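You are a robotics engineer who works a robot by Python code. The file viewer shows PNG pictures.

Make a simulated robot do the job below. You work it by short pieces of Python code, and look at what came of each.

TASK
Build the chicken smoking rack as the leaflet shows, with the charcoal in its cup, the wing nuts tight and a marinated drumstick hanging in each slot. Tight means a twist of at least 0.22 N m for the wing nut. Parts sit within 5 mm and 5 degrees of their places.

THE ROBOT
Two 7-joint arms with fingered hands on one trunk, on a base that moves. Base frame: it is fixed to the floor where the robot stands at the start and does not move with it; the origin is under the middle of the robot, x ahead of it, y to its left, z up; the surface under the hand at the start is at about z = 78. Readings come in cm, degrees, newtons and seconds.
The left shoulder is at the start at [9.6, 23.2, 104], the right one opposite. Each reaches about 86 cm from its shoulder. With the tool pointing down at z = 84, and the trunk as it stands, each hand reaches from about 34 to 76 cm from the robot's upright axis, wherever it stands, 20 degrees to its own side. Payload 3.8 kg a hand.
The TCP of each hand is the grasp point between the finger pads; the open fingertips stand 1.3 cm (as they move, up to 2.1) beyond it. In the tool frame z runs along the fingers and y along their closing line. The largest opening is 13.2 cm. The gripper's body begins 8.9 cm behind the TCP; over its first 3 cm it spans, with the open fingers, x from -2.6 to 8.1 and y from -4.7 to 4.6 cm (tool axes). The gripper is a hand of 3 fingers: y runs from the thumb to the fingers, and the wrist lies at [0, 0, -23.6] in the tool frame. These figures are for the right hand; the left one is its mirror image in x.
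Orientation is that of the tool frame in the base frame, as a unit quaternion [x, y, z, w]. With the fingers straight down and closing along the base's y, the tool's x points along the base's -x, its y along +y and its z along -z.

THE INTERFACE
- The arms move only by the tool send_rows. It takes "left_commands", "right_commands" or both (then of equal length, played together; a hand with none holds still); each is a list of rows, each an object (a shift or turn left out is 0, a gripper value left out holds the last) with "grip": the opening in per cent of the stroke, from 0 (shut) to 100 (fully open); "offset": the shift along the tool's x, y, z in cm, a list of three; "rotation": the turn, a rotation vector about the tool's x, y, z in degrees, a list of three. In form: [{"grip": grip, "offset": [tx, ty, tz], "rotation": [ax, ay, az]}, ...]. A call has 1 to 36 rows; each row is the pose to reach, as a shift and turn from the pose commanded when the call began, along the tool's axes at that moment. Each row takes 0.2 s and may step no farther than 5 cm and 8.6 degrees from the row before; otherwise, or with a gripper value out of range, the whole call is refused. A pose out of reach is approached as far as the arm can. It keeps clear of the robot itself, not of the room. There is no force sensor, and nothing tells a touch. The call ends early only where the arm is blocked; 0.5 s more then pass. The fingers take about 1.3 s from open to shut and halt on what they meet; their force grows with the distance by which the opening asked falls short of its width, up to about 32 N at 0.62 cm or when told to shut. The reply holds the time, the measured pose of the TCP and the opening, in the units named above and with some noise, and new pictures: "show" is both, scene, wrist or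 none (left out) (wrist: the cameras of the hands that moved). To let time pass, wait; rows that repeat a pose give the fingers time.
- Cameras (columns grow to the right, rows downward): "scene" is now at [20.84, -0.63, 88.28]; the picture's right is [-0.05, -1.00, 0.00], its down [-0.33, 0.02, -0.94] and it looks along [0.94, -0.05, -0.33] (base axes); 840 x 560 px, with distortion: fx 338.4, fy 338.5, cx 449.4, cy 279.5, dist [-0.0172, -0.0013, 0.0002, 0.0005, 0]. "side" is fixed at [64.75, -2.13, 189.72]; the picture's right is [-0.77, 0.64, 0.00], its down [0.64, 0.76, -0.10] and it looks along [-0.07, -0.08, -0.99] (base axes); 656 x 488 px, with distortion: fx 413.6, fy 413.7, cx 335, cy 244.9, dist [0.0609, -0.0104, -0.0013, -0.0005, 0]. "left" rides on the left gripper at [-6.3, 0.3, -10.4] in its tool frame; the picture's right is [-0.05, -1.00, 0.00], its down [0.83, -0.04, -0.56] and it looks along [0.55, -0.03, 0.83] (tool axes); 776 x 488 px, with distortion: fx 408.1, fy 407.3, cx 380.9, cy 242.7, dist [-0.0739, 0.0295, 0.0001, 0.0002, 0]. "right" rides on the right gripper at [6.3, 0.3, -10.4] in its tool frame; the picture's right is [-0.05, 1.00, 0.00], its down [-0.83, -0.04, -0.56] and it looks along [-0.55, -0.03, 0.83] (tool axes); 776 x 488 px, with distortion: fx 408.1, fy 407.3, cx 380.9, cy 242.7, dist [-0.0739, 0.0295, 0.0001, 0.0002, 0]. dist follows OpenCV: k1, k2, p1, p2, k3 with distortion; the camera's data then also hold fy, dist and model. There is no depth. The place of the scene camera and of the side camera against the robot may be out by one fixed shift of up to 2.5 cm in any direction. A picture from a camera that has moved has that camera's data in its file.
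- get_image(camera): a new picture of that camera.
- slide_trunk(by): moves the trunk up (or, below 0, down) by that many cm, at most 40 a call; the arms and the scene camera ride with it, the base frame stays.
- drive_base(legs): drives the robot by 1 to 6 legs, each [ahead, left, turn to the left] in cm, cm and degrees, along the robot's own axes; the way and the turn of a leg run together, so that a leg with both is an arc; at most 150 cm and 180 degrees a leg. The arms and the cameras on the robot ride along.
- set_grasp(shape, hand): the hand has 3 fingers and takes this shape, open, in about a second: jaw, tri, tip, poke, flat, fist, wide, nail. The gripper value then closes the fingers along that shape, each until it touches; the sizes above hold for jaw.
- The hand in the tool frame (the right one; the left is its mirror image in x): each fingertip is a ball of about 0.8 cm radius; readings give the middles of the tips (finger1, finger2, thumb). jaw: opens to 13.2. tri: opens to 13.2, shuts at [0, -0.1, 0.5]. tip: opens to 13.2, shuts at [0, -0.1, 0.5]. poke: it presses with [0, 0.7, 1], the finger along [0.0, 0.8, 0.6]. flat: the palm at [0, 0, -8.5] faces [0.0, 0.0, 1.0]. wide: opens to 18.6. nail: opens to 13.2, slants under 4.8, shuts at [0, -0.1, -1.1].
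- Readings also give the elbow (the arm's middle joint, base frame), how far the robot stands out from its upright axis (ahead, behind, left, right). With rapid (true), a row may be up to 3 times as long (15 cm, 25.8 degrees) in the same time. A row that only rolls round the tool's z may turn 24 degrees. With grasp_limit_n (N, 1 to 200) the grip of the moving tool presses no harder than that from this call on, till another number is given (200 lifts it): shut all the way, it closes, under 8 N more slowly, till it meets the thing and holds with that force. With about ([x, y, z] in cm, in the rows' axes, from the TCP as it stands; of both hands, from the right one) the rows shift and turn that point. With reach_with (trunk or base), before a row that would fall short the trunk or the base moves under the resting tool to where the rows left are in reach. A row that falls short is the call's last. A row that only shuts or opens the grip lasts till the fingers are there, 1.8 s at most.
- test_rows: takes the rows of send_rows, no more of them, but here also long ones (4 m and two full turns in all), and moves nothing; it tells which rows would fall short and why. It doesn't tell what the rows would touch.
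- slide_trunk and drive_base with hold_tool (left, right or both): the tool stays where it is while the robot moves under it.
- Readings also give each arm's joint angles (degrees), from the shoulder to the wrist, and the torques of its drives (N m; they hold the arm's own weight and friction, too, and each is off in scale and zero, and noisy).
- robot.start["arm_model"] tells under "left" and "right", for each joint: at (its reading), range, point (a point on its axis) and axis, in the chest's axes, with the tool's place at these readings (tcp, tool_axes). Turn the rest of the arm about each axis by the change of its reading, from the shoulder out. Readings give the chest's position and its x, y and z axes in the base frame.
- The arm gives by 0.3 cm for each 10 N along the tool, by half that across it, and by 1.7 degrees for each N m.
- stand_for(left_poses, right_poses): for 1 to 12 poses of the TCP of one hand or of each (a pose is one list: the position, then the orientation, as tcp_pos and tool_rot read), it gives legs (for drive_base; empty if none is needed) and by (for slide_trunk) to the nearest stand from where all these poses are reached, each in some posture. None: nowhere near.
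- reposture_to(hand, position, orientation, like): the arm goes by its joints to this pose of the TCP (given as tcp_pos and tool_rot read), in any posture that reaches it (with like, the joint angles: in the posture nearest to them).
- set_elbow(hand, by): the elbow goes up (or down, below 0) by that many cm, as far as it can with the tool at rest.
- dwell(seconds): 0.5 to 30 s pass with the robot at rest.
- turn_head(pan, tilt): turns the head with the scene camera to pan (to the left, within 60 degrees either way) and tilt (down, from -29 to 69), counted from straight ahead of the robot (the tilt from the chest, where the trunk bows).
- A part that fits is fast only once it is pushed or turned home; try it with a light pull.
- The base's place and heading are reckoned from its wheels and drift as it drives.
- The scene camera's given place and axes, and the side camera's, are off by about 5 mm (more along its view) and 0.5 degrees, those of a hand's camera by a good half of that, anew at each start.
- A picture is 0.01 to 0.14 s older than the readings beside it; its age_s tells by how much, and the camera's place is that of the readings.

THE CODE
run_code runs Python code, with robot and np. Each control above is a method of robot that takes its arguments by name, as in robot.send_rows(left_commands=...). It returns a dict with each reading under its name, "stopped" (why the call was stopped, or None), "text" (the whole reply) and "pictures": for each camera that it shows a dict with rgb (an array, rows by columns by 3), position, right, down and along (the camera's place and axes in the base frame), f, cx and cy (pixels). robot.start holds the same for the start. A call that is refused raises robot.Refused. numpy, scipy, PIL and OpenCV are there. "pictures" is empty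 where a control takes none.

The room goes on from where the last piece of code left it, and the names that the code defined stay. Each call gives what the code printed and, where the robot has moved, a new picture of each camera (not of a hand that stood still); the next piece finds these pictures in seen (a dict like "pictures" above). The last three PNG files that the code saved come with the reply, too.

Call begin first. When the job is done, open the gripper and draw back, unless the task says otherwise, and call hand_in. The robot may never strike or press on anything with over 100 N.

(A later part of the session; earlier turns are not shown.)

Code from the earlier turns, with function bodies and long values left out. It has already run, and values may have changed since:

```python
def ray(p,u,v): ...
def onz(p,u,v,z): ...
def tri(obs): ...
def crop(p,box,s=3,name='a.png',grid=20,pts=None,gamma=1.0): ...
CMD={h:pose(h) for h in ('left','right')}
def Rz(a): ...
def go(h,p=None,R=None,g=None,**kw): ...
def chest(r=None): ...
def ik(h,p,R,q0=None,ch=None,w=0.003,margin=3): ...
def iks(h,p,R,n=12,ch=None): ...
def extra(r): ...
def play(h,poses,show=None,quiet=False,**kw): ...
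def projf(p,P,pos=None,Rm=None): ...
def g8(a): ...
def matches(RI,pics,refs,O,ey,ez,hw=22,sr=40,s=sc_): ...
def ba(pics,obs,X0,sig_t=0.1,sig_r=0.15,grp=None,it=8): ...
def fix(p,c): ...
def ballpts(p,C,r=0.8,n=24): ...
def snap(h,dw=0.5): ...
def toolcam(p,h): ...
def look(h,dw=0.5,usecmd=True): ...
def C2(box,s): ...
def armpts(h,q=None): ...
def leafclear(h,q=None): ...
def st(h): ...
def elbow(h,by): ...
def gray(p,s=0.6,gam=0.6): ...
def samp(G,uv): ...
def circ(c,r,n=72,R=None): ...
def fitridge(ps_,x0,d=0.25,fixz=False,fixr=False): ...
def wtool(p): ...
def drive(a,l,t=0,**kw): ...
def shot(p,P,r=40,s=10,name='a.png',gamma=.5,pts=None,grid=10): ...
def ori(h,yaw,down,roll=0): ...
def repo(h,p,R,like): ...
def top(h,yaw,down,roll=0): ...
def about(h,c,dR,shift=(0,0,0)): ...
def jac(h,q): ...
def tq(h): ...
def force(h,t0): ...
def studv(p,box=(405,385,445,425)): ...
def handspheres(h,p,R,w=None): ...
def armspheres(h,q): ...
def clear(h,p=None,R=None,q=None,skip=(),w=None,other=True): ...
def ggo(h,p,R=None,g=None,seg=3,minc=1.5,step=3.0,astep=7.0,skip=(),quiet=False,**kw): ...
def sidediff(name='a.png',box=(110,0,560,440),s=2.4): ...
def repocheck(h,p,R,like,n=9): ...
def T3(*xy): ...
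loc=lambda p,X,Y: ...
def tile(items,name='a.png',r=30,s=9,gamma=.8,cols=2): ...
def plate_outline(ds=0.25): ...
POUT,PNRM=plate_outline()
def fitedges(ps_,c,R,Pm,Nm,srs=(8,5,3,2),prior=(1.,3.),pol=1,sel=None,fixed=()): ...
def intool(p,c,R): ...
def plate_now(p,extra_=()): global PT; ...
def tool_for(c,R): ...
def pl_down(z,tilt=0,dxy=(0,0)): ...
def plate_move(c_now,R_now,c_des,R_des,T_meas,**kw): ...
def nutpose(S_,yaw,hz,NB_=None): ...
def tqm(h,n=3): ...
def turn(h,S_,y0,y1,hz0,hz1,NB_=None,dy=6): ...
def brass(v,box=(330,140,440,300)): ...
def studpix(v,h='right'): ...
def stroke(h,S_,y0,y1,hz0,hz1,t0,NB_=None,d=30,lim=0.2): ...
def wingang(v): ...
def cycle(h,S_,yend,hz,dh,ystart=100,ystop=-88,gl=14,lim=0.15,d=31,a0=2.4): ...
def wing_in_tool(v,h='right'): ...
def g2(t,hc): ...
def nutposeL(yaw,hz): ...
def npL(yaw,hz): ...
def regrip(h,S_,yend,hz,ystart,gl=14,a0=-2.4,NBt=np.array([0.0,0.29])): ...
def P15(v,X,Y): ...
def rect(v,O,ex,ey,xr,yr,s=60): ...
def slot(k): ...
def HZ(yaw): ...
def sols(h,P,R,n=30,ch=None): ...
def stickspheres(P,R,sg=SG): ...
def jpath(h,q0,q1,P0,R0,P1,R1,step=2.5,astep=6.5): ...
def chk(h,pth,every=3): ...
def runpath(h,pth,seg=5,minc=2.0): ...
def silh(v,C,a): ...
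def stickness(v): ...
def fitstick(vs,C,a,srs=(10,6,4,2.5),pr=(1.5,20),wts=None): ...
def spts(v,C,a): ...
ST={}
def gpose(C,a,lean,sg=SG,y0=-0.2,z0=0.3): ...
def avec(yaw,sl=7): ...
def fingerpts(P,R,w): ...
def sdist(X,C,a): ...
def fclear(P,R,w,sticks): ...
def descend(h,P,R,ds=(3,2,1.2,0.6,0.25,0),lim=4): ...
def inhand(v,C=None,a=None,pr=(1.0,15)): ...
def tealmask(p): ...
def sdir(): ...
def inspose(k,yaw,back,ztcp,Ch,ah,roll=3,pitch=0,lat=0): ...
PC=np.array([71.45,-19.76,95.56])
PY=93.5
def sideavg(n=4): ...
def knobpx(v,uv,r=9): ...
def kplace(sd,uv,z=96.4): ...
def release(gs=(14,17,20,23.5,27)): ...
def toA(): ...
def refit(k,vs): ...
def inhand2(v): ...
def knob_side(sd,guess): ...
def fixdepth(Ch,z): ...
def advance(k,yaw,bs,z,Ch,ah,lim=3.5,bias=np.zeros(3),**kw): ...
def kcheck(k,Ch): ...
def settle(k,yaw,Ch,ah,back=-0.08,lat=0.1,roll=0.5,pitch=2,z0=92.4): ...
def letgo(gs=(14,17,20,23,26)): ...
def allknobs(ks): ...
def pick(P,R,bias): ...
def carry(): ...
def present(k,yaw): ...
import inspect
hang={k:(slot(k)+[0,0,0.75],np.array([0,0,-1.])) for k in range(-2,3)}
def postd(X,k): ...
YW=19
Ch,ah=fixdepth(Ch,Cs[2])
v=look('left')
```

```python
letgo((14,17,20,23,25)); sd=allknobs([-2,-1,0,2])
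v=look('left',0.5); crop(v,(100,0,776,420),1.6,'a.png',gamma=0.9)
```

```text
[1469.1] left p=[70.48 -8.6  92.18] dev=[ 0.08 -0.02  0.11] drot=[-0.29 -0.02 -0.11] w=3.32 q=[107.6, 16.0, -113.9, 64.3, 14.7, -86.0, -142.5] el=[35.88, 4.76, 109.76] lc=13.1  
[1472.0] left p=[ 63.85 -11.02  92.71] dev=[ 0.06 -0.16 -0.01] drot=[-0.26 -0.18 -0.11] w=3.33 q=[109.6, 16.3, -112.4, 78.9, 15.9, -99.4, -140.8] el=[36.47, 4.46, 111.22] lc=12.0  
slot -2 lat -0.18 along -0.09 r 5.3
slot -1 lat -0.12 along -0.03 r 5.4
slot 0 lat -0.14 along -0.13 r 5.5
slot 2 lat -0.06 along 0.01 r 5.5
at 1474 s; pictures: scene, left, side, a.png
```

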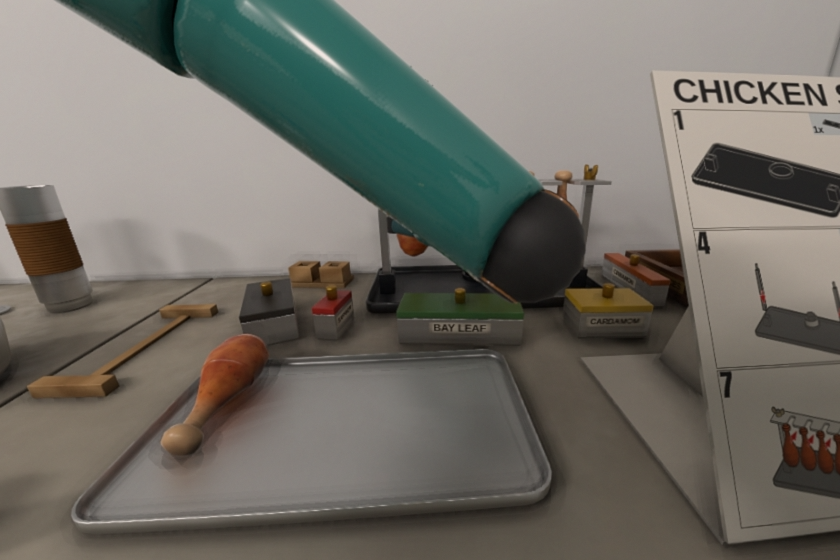

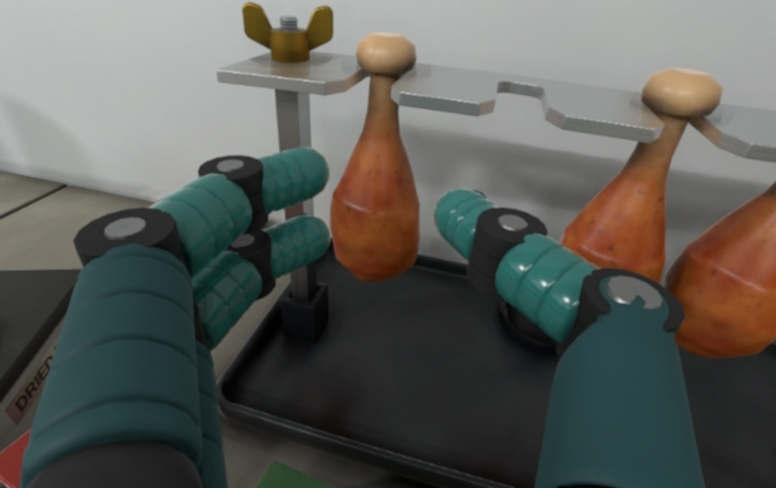

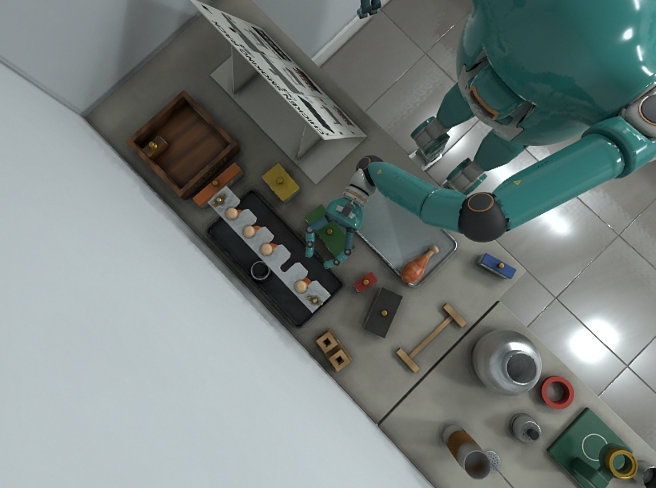

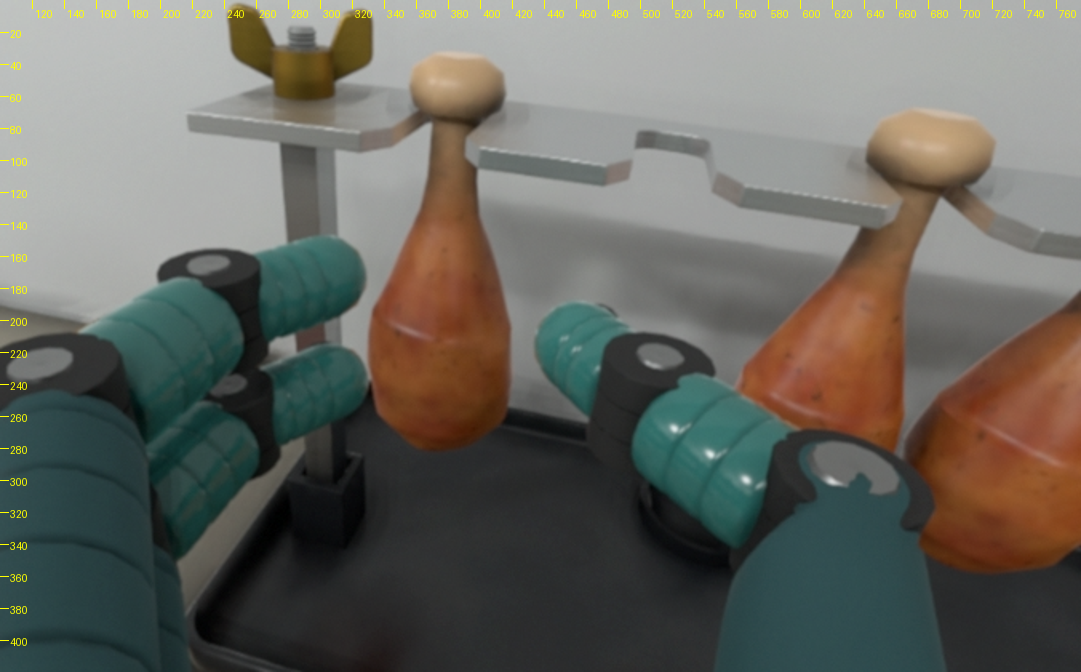

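```python
ggo('left',(61,-10,95),Rz(2)*HZ(0),skip=('clutter',),minc=1.0,astep=5)
toA(); elbow('left',8)
v1=look('left',0.5)
crop(v1,(380,0,640,260),3.5,'a.png',gamma=0.8,pts=spts(v1,*ST[1]))
```

```text
[1475.4] left p=[60.84 -9.93 95.04] dev=[-0.16  0.07  0.04] drot=[-0.08 -0.   -0.14] w=3.33 q=[115.1, 28.1, -119.7, 101.5, 4.5, -95.8, -134.4] el=[36.89, 10.43, 116.31] lc=17.9  
     min clearance (3.2, 'plate')
[106.  52. -88. 115.  41. -93. -85.] clutter 6.7
[ 102.   52.  -60.  110.   96. -101.   -4.] clutter 13.3
[1485.4] left p=[41.13 -3.84 97.97] dev=[ 0.13  0.16 -0.03] drot=[ 0.12 -0.11  0.01] w=3.53 q=[119.9, 57.8, -82.8, 110.7, 106.1, -84.3, -7.8] el=[32.31, 24.8, 123.63] lc=25.3
at 1486 s; pictures: scene, left, side, a.png
```

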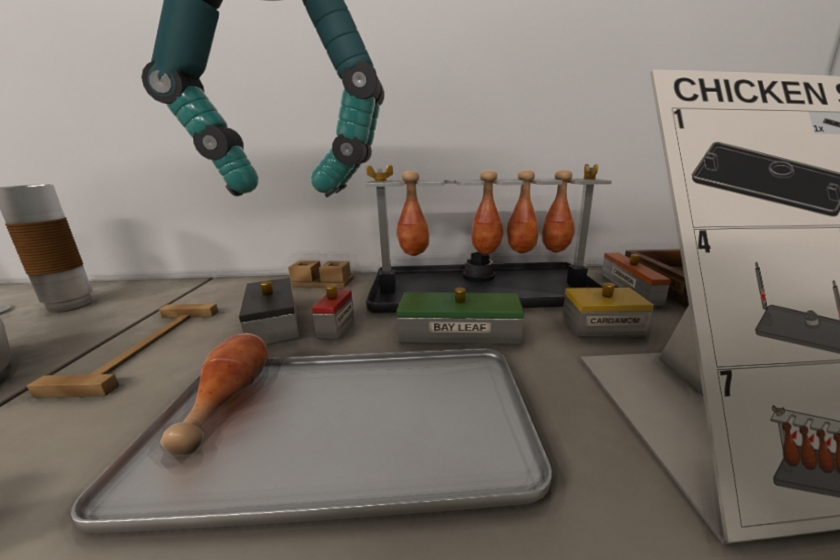

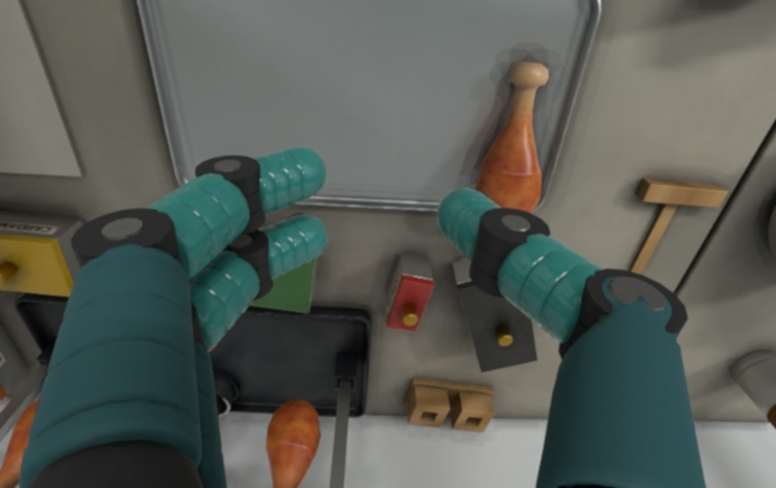

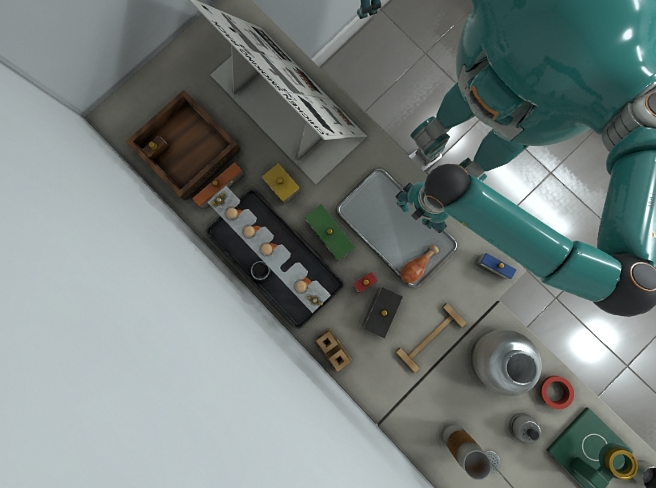

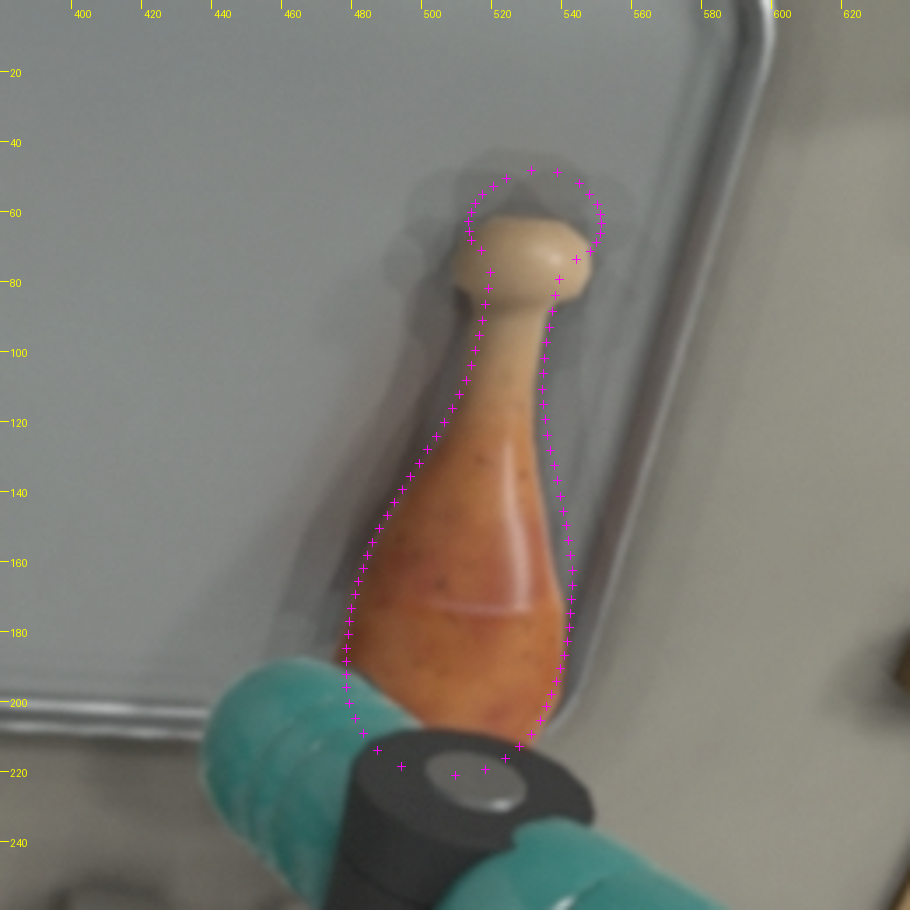

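```python
k1=onz(v1,529,75,79.75); m1=onz(v1,509,190,80.6); d=m1-k1; yw=np.degrees(np.arctan2(d[1],d[0])); print(k1,m1,yw)
print('rim',onz(v1,572,100,79.0),onz(v1,558,155,79.0))
ST={1:(k1,avec(yw,6.2))}
P,R=gpose(*ST[1],8,y0=-0.2,z0=0.35)
ggo('left',P+R.apply([0,0,-11]),R,g=24.5,skip=('clutter',))
v2=look('left',0.6)
go('left',P+R.apply([0,0,-4.5]),R,step=1.5)
v3=look('left',0.6)
ST[1]=refit(1,[v1,v2,v3,v3])
P,R=gpose(*ST[1],8,y0=-0.2,z0=0.35); print(P.round(2)); fclear(P,R,3.3,ST)
crop(v3,(150,0,650,420),2,'a.png',gamma=0.8,pts=spts(v3,*ST[1]))
```

```text
[39.08  5.97 79.75] [47.36  6.75 80.6 ] 5.3810960600238555
rim [40.43  9.91 79.  ] [44.64 10.36 79.  ]
[1487.7] left p=[42.13  4.39 91.29] dev=[-0.07 -0.09 -0.06] drot=[-0.13 -0.05  0.04] w=3.2 q=[114.6, 64.7, -90.4, 118.5, 91.5, -82.7, -5.6] el=[30.5, 28.35, 121.47] lc=26.8  
     min clearance (20.3, 'jug')
[1489.6] left p=[43.07  5.35 85.02] dev=[ 0.26 -0.09  0.07] drot=[-0.03  0.05  0.29] w=3.2 q=[107.9, 62.5, -94.3, 116.0, 83.7, -77.1, -5.7] el=[31.16, 28.41, 118.52] lc=26.2  
1 [38.79  5.65 80.74] [39.08  5.97 79.75] [1.   0.08 0.01] ([69, 83, 77, 77], 0.78)
[42.99  5.76 81.12]
   fk [42.01  3.26 80.31] {1: 1.14}
   fm [44.4   3.46 80.35] {1: 0.24}
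   th [42.77  8.29 81.02] {1: 0.33}
at 1490 s; pictures: scene, left, side, a.png
```

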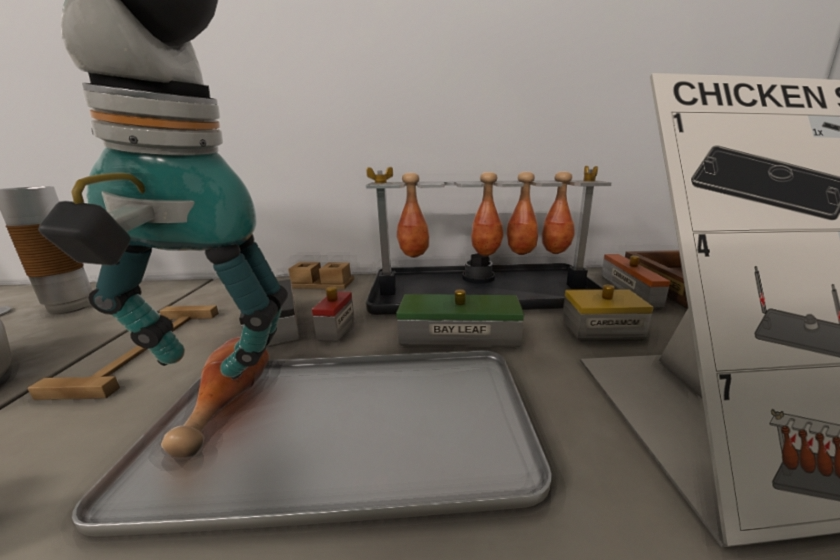

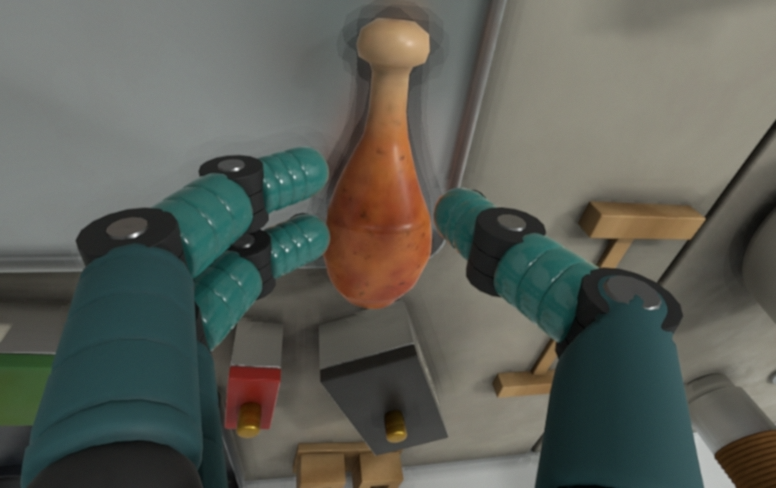

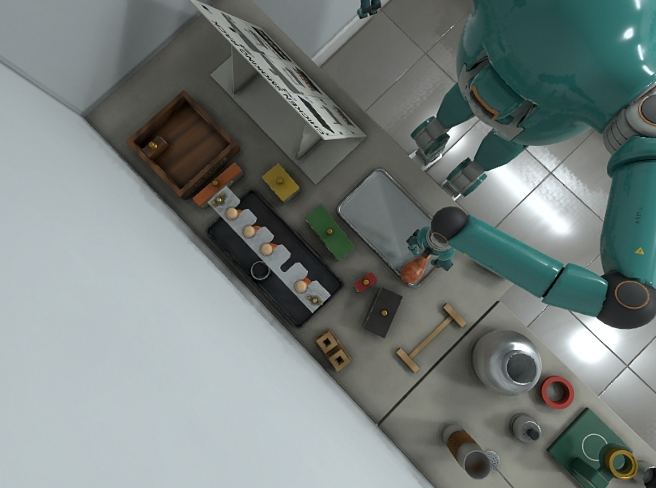

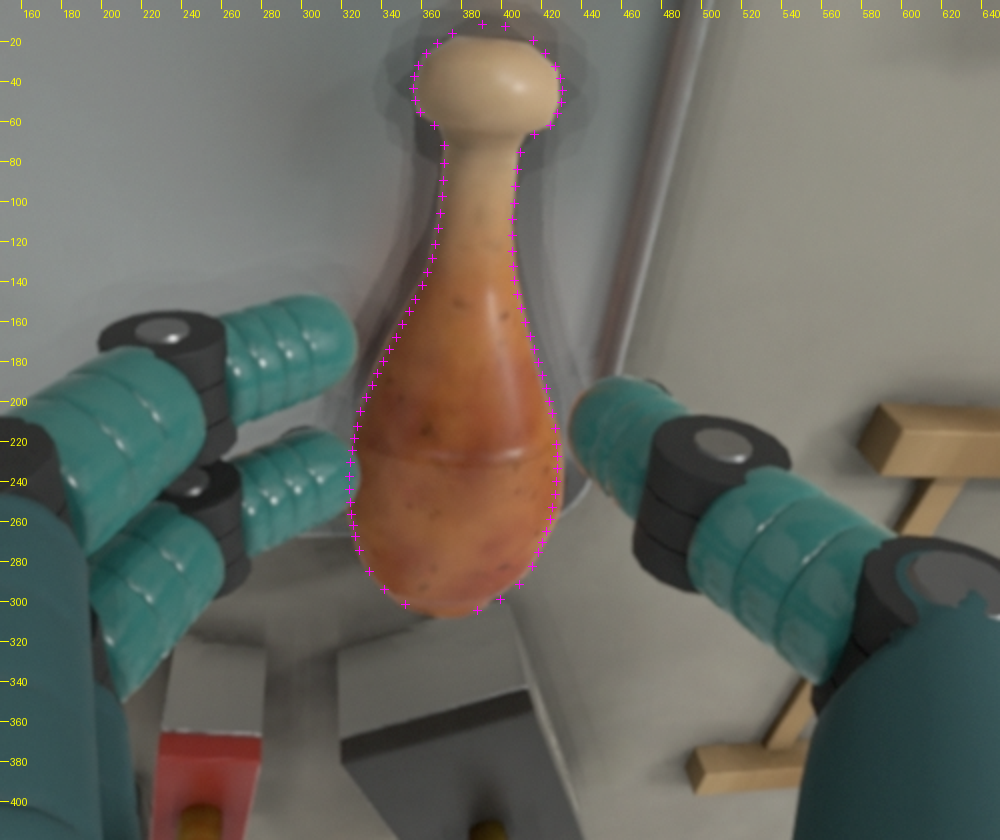

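```python
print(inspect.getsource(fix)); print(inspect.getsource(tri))
vs_=seen['scene']
try: vsf=fix(vs_,'scene')
except Exception as e: print(e); vsf=vs_
for nm,v in (('raw',vs_),('fix',vsf)):
    print(nm,onz(v,182,441,79.75).round(2),onz(v,182,441,80.74).round(2), projf(v,np.array([[39.08,5.97,79.75],[38.79,5.65,80.74]])).round(1))
for v,uv in ((v1,(529,75)),(v3,(393,43))): print(onz(v,*uv,79.75).round(2),onz(v,*uv,80.74).round(2))
crop(vs_,(130,320,300,480),5,'a.png',gamma=0.8,pts=spts(vsf,k1,avec(yw,6.2)))
crop(v2,(300,0,500,250),3,'b.png',gamma=0.8,pts=spts(v2,k1,avec(yw,6.2)))
```

```text
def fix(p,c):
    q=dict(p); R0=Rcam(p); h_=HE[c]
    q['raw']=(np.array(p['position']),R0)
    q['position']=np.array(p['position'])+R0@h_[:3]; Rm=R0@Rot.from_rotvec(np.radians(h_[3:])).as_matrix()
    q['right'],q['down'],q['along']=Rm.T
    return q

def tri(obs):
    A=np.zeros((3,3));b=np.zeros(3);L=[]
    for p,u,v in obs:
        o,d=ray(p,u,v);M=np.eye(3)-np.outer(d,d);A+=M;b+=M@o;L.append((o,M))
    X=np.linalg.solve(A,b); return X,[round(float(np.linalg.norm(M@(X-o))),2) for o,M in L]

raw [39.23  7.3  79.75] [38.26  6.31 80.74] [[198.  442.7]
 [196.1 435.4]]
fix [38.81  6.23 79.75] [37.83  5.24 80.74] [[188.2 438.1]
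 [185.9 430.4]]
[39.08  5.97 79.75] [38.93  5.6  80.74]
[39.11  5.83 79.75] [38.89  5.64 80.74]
at 1490 s; pictures: a.png, b.png
```

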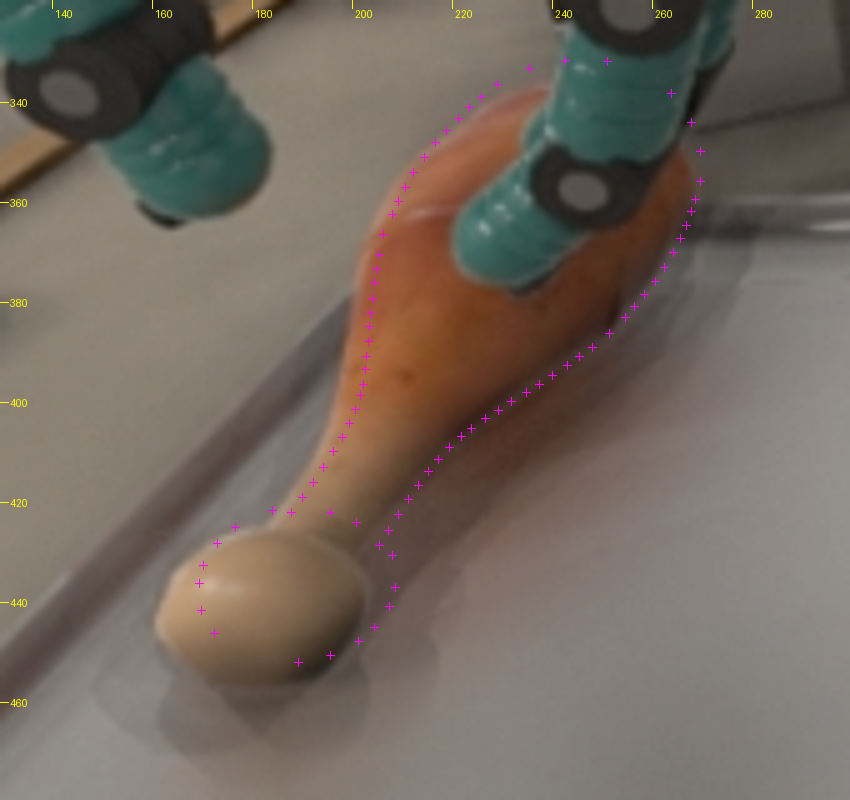

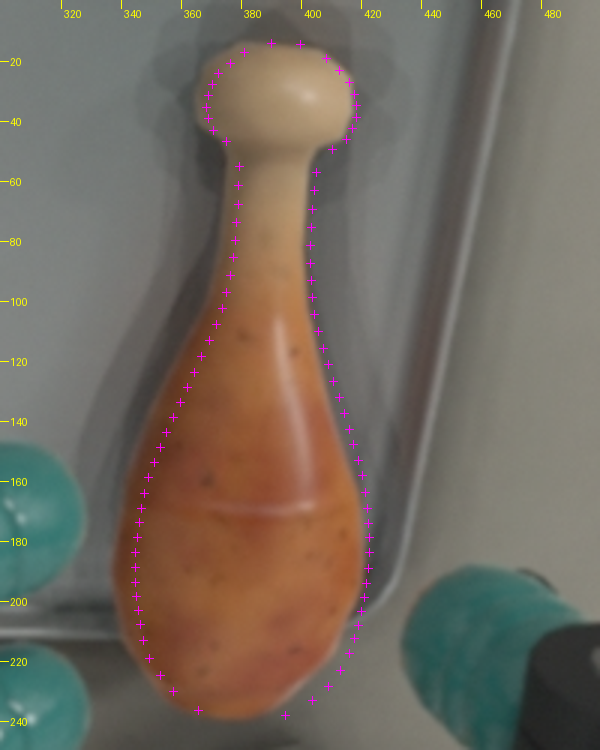

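```python
m3=onz(v3,378,240,80.65); C=np.array([39.1,5.85,79.75]); d=m3-C; yw=np.degrees(np.arctan2(d[1],d[0])); print(m3,yw)
ST={1:(C,avec(yw,6.2))}
P,R=gpose(*ST[1],6,sg=4.25,y0=-0.2,z0=0.35); print(P.round(2)); fclear(P,R,3.3,ST)
pick(P,R,np.array([0.05,0.05,0.0]))
print(inhand2(look('left')))
```

```text
[47.33  6.51 80.65] 4.603393380386064
[43.3   5.95 80.53]
   fk [42.38  3.43 79.7 ] {1: 1.13}
   fm [44.76  3.62 79.96] {1: 0.22}
   th [43.11  8.48 80.35] {1: 0.31}
2.5 [ 0.16 -0.03 -0.03] [0. 0. 0.]
1.2 [ 0.09 -0.09  0.12] [-0.5  0.8  1.3]
0.5 [-0.03 -0.03  0.07] [0.1 1.2 0.7]
0.2 [ 0.04 -0.06  0.08] [-0.6 -0.1  0.7]
0 [ 0.07 -0.07  0.01] [-0.1  0.2  0.3]
[1499.0] left p=[43.4   5.93 80.54] dev=[ 0.05 -0.07  0.01] drot=[-0.16 -0.15  0.11] w=2.01 q=[102.3, 62.0, -95.6, 114.0, 78.1, -71.7, -7.1] el=[31.26, 28.54, 115.62] lc=27.4  
[[-1.19, 0.88, 0.49], [1.28, 1.81, 0.38], [-0.03, -2.07, 0.29]]
[1500.9] left p=[43.5   6.   83.05] dev=[ 0.15 -0.    0.02] drot=[-0.16 -0.02  0.01] w=1.99 q=[105.4, 63.6, -95.2, 115.3, 81.3, -73.1, -8.0] el=[31.14, 29.39, 117.08] lc=27.5  
[[-1.19, 0.81, 0.34], [1.28, 1.81, 0.38], [-0.06, -1.89, 0.28]]
knob box 344 12 111 [-4.78 -0.18 -1.15]
(array([-4.25, -0.45, -0.16]), array([0.99, 0.02, 0.15]), ([34], 0.66))
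at 1502 s; pictures: scene, left, side, a.png
```

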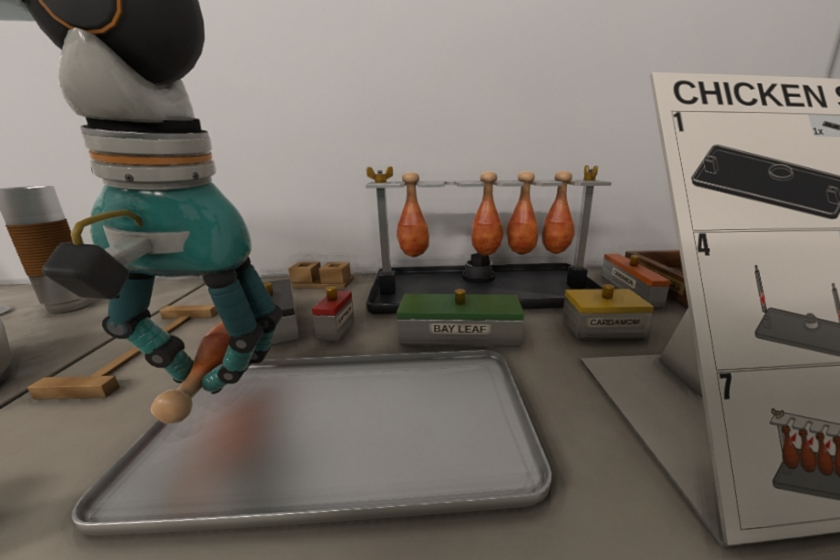

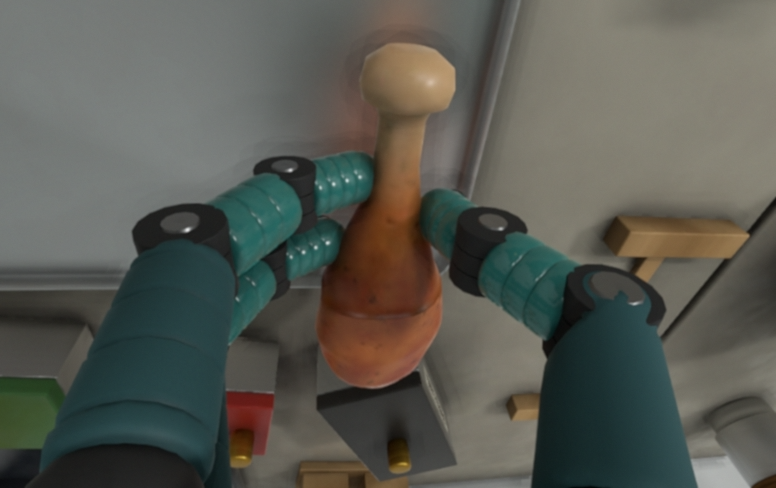

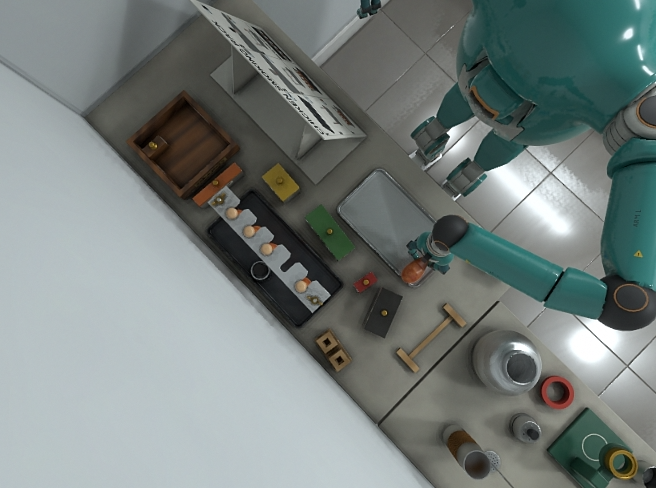

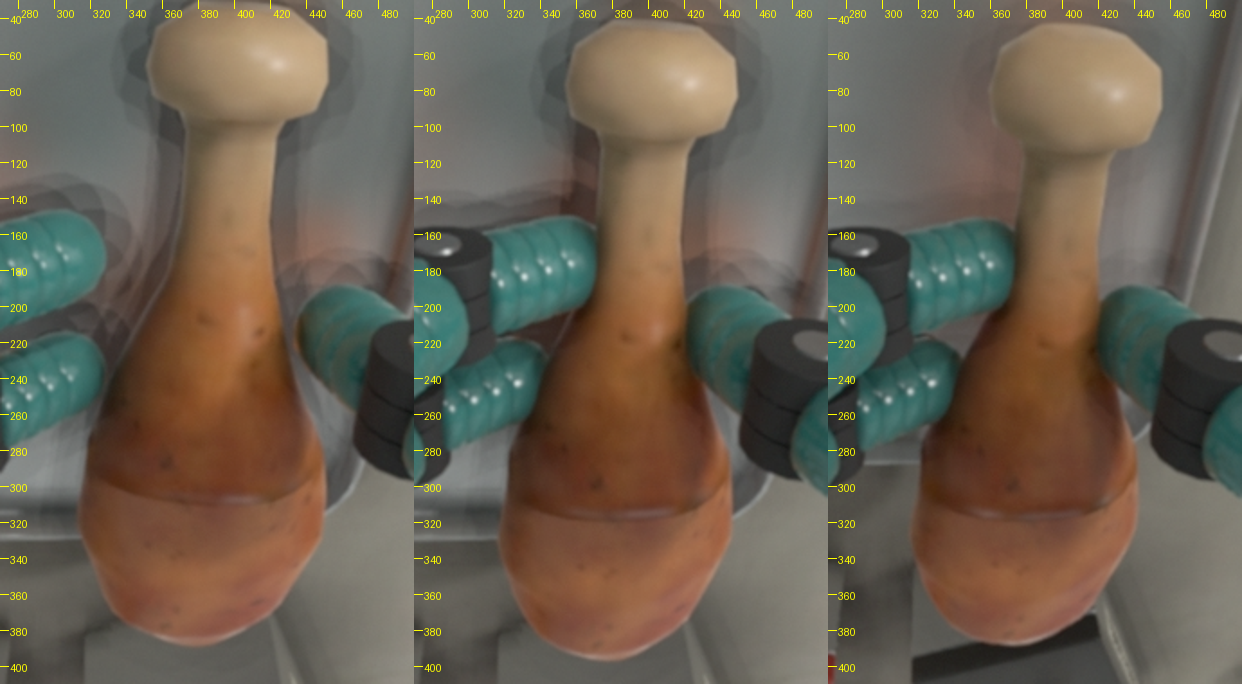

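```python
go('left',CMD['left'][0]+[-0.5,-1,6],step=1.5)
carry()
vh=look('left',0.5); print(vh['tips'].round(2).tolist())
Ch,ah,i=inhand2(vh); print(Ch,ah,i); Ch,ah=fixdepth(Ch,Ch[2]-0.7); print(Ch,ah)
YW=8
ggo('left',inspose(1,YW,10,95,Ch,ah)[0],Rz(-2)*HZ(0),skip=('clutter',),astep=4)
ggo('left',*inspose(1,YW,6.0,92.6,Ch,ah),skip=('clutter','plate'),step=1.5,astep=4)
vj=look('left',0.7); sd=sideavg(2)
T,R=vj['tool']; W,kp,r=knob_side(sd,T+R.apply(Ch)); Cs=R.inv().apply(W-T); print(kp,r,'side',Cs.round(2),'mono',Ch.round(2))
Ch,ah=fixdepth(Ch,Cs[2]); print(Ch,ah)
crop(vj,(100,0,700,420),1.8,'a.png',gamma=0.9,pts=np.vstack([projf(vj,PC+Rz(PY).apply(POUT))[::2]]))
```

```text
[1503.4] left p=[42.95  4.93 88.93] dev=[ 0.1  -0.07 -0.1 ] drot=[-0.16 -0.02  0.01] w=1.97 q=[110.7, 65.4, -91.0, 117.5, 88.2, -78.8, -8.3] el=[30.36, 29.31, 120.03] lc=27.3  
[ 123.   49. -109.  115.   49.  -82.  -73.] clutter 7.0
[ 120.   37. -127.  118.  -11.  -92. -130.] clutter 8.0
[[-1.22, 0.91, 0.51], [1.28, 1.81, 0.38], [-0.06, -1.89, 0.28]]
knob box 361 48 109 [-4.1  -0.58 -1.42]
[-4.12 -0.51 -1.6 ] [0.87 0.08 0.48] ([17], 0.57)
[-4.28 -0.45 -2.3 ] [0.84 0.02 0.55]
[1514.8] left p=[ 62.58 -14.4   94.73] dev=[-0.19 -0.14 -0.27] drot=[-0.16 -0.16  0.38] w=1.95 q=[115.0, 23.3, -118.8, 93.6, 4.1, -89.7, -135.3] el=[36.41, 7.89, 115.47] lc=15.1  
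     min clearance (3.5, 'plate')
[1516.5] left p=[ 66.76 -14.05  92.41] dev=[ 0.   -0.04 -0.19] drot=[-0.08 -0.04 -0.05] w=1.96 q=[109.7, 16.3, -115.6, 75.4, 8.9, -87.5, -136.3] el=[35.96, 4.94, 111.6] lc=12.8  
     min clearance (7.5, 'leaflet')
[ 5.57 -4.81] 3.8633142359257593 side [-4.28 -0.46 -0.46] mono [-4.28 -0.45 -2.3 ]
[-3.85 -0.61 -0.46] [0.97 0.03 0.24]
at 1518 s; pictures: scene, left, side, a.png
```

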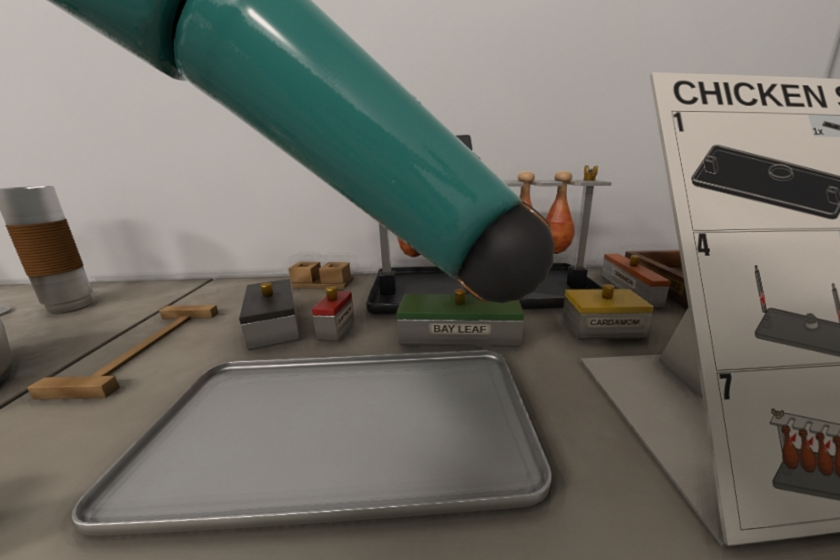

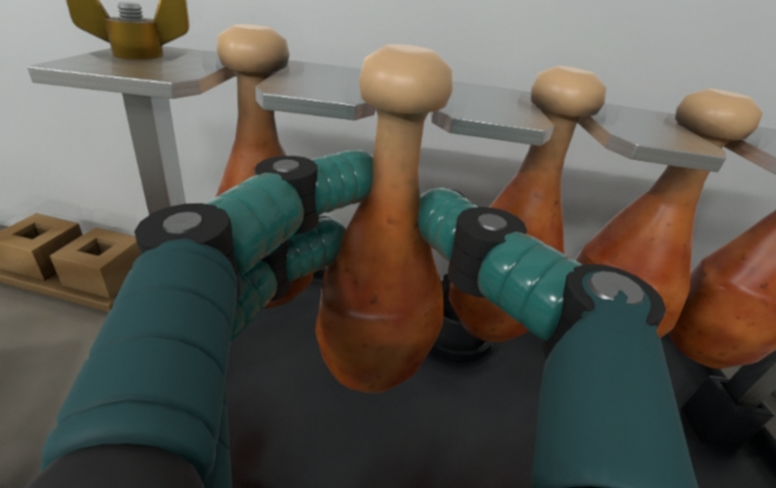

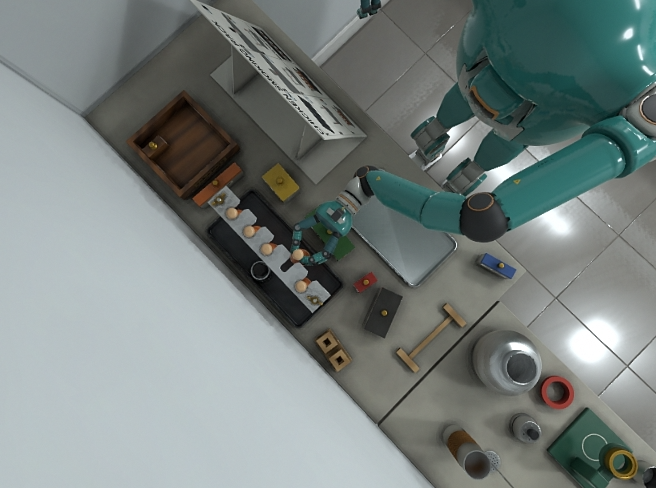

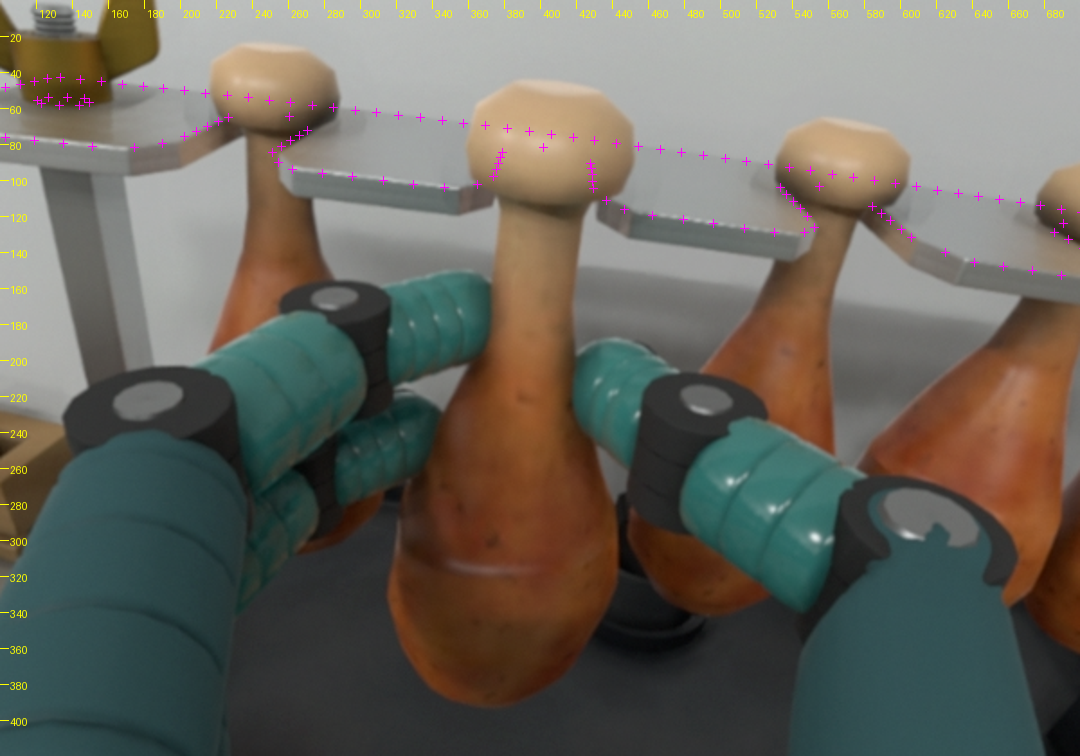

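```python
tc=toolcam(vj,'left'); o,d=ray(tc,406,80); C0=o+d*(0.2-o[2])/d[2]; print(C0)
a0=np.array([0,-0.25,0.5])-C0
Cm,am,i=fitstick([tc],C0,a0,srs=(8,5,3),pr=(0.15,4)); print(Cm,am,i)
Ch,ah=fixdepth(C0,0.2)
T,R=vj['tool']; W,kp,r=knob_side(sd,T+R.apply(Ch)); Cs=R.inv().apply(W-T); print(kp,r,'side',Cs.round(2),'mono',Ch.round(2))
Ch,ah=fixdepth(Ch,Cs[2]); print(Ch,ah)
crop(vj,(250,20,550,410),2.2,'a.png',gamma=0.9,pts=spts(tc,Ch,ah))
```

```text
[-4.06 -0.47  0.2 ]
[-4.12 -0.45  0.35] [1.   0.03 0.01] ([61], 0.91)
[ 5.6  -4.34] 5.35650067328994 side [-4.07 -0.46  0.01] mono [-4.06 -0.47  0.2 ]
[-4.1  -0.45  0.01] [0.99 0.02 0.12]
at 1518 s; pictures: a.png
```

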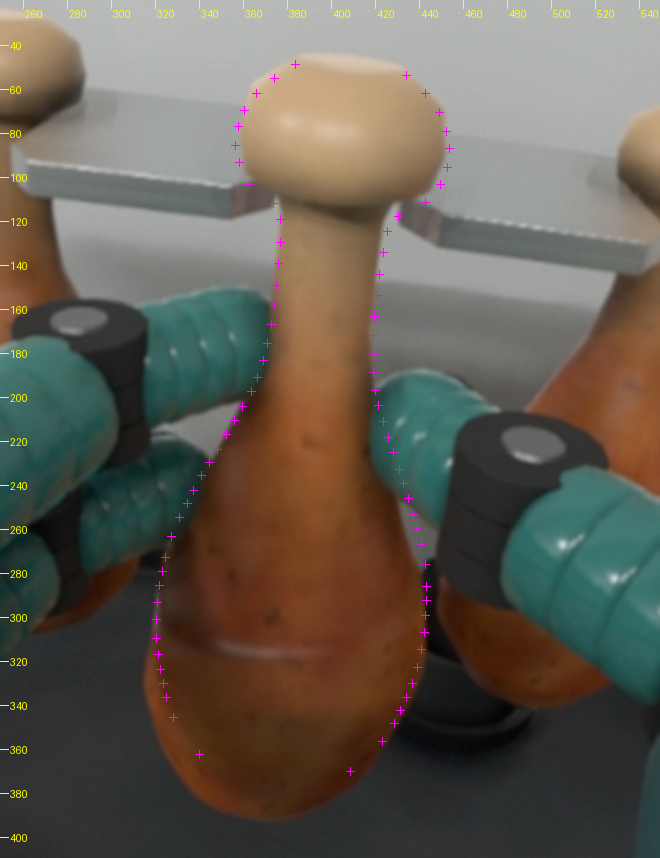

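```python
Ch=np.array([-4.19,-0.45,0.03]); ah=np.array([1,0.035,0.07])
for yaw in (6,8,10,12,14):
  for w,sh in ((2.0,0),(3.0,0),(3.3,-0.2)):
    P,R=inspose(1,yaw,-0.08,92.15,Ch,ah,roll=2,pitch=3); P=P+R.apply([0,sh,0]); out={}
    for nm,(X,r) in fingerpts(P,R,w).items():
        for n in (0,2): out[n]=min(out.get(n,9),round(float((sdist(X,*hang[n])-r).min()),2))
    print(yaw,w,out,end=' | ')
  print()
YW=10
ok=advance(1,YW,[4.2,3.6,3.0],92.55,Ch,ah,roll=2.5); sd,kp=kcheck(1,Ch)
v=look('left'); crop(v,(100,0,700,420),1.8,'a.png',gamma=0.9,pts=np.vstack([projf(v,PC+Rz(PY).apply(POUT))[::2]]))
```

```text
6 2.0 {0: 1.16, 2: 0.54} | 6 3.0 {0: 0.82, 2: 0.12} | 6 3.3 {0: 0.58, 2: 0.16} | 
8 2.0 {0: 1.04, 2: 0.62} | 8 3.0 {0: 0.68, 2: 0.21} | 8 3.3 {0: 0.46, 2: 0.25} | 
10 2.0 {0: 0.92, 2: 0.7} | 10 3.0 {0: 0.55, 2: 0.31} | 10 3.3 {0: 0.31, 2: 0.35} | 
12 2.0 {0: 0.8, 2: 0.78} | 12 3.0 {0: 0.42, 2: 0.38} | 12 3.3 {0: 0.17, 2: 0.42} | 
14 2.0 {0: 0.69, 2: 0.86} | 14 3.0 {0: 0.29, 2: 0.44} | 14 3.3 {0: 0.03, 2: 0.48} | 
4.2 [-0.04 -0.04 -0.1 ] dF [0. 0. 0.] F [0. 0. 0.]
3.6 [ 0.01  0.05 -0.05] dF [ 1.6  0.6 -0.2] F [ 1.6  0.6 -0.2]
3.0 [-0.01  0.03 -0.07] dF [ 0.  -0.2  0.1] F [ 1.6  0.4 -0.1]
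knob lat err -0.12 along -3.2 r 5.4
at 1523 s; pictures: scene, left, side, a.png
```

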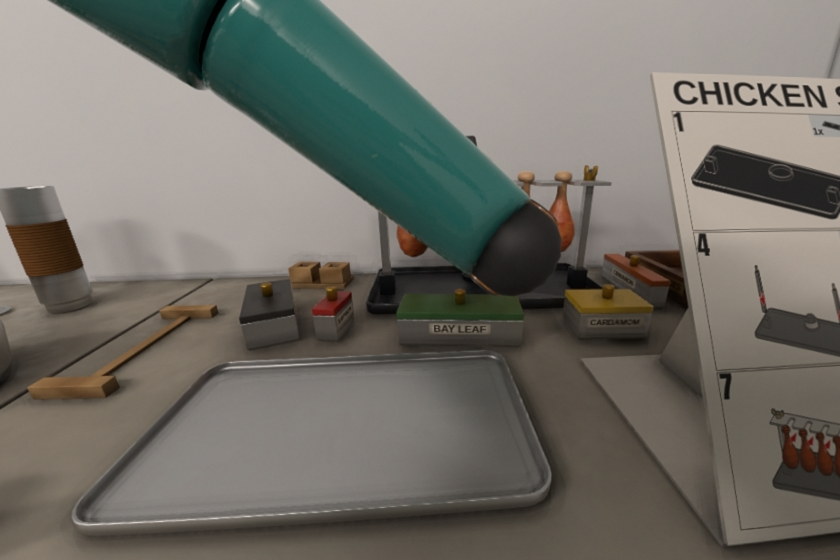

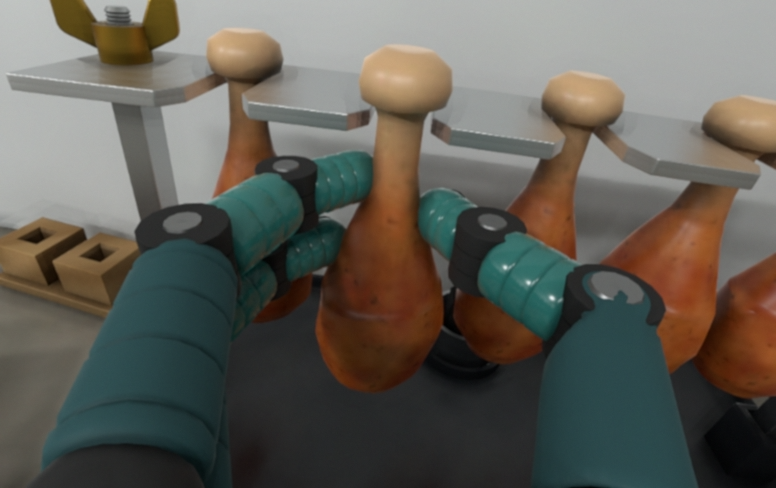

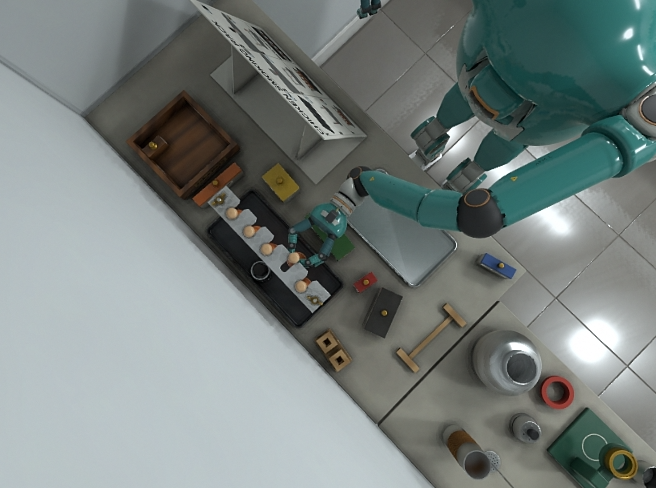

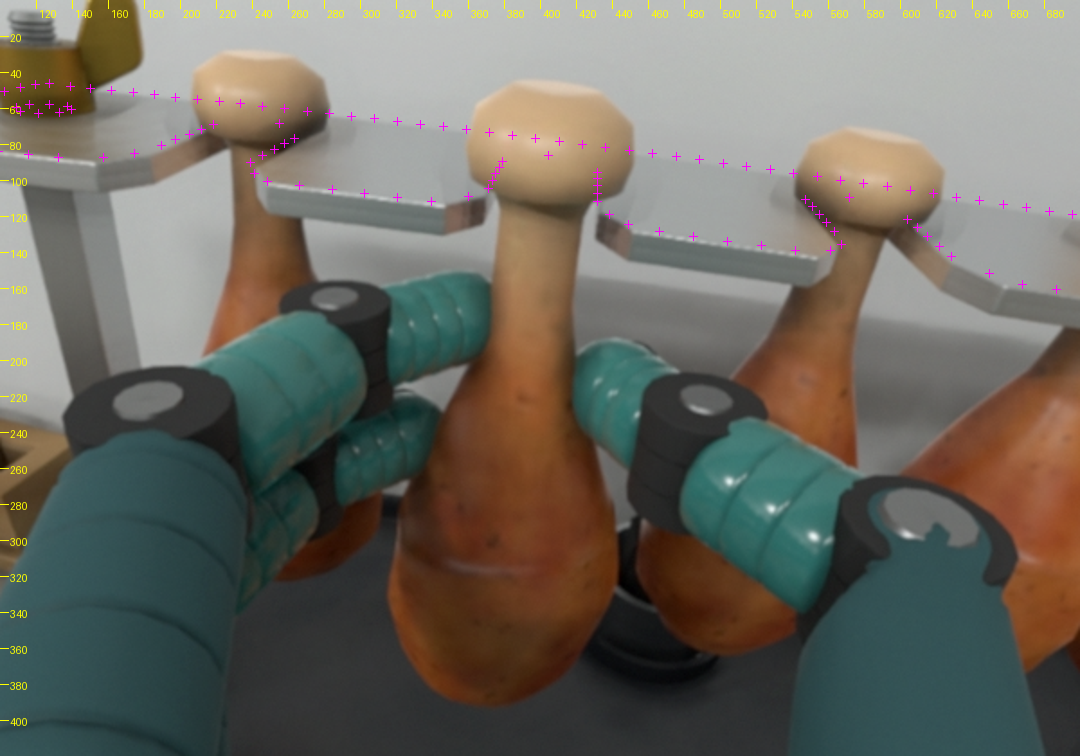

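```python
ok=advance(1,YW,[3.0,2.4,1.8,1.2,0.7,0.3],92.55,Ch,ah,roll=2.5,lat=0.03); sd,kp=kcheck(1,Ch)
v=look('left'); crop(v,(100,0,700,420),1.8,'a.png',gamma=0.9,pts=np.vstack([projf(v,PC+Rz(PY).apply(POUT))[::2]]))
```

```text
3.0 [ 0.07  0.01 -0.09] dF [0. 0. 0.] F [0. 0. 0.]
2.4 [ 0.05 -0.09  0.05] dF [-0.1 -0.   0.3] F [-0.1 -0.   0.3]
1.8 [ 0.03 -0.08  0.06] dF [-0.2 -0.  -0.1] F [-0.2 -0.1  0.3]
1.2 [-0.   -0.01 -0.02] dF [ 0.5 -0.   0.4] F [ 0.2 -0.1  0.6]
0.7 [ 0.08 -0.02 -0.02] dF [-0.1 -0.4 -0.1] F [ 0.1 -0.4  0.5]
0.3 [ 0.02 -0.06 -0.07] dF [ 0.4  0.2 -0.3] F [ 0.5 -0.2  0.3]
knob lat err -0.18 along -0.47 r 5.5
at 1531 s; pictures: scene, left, side, a.png
```

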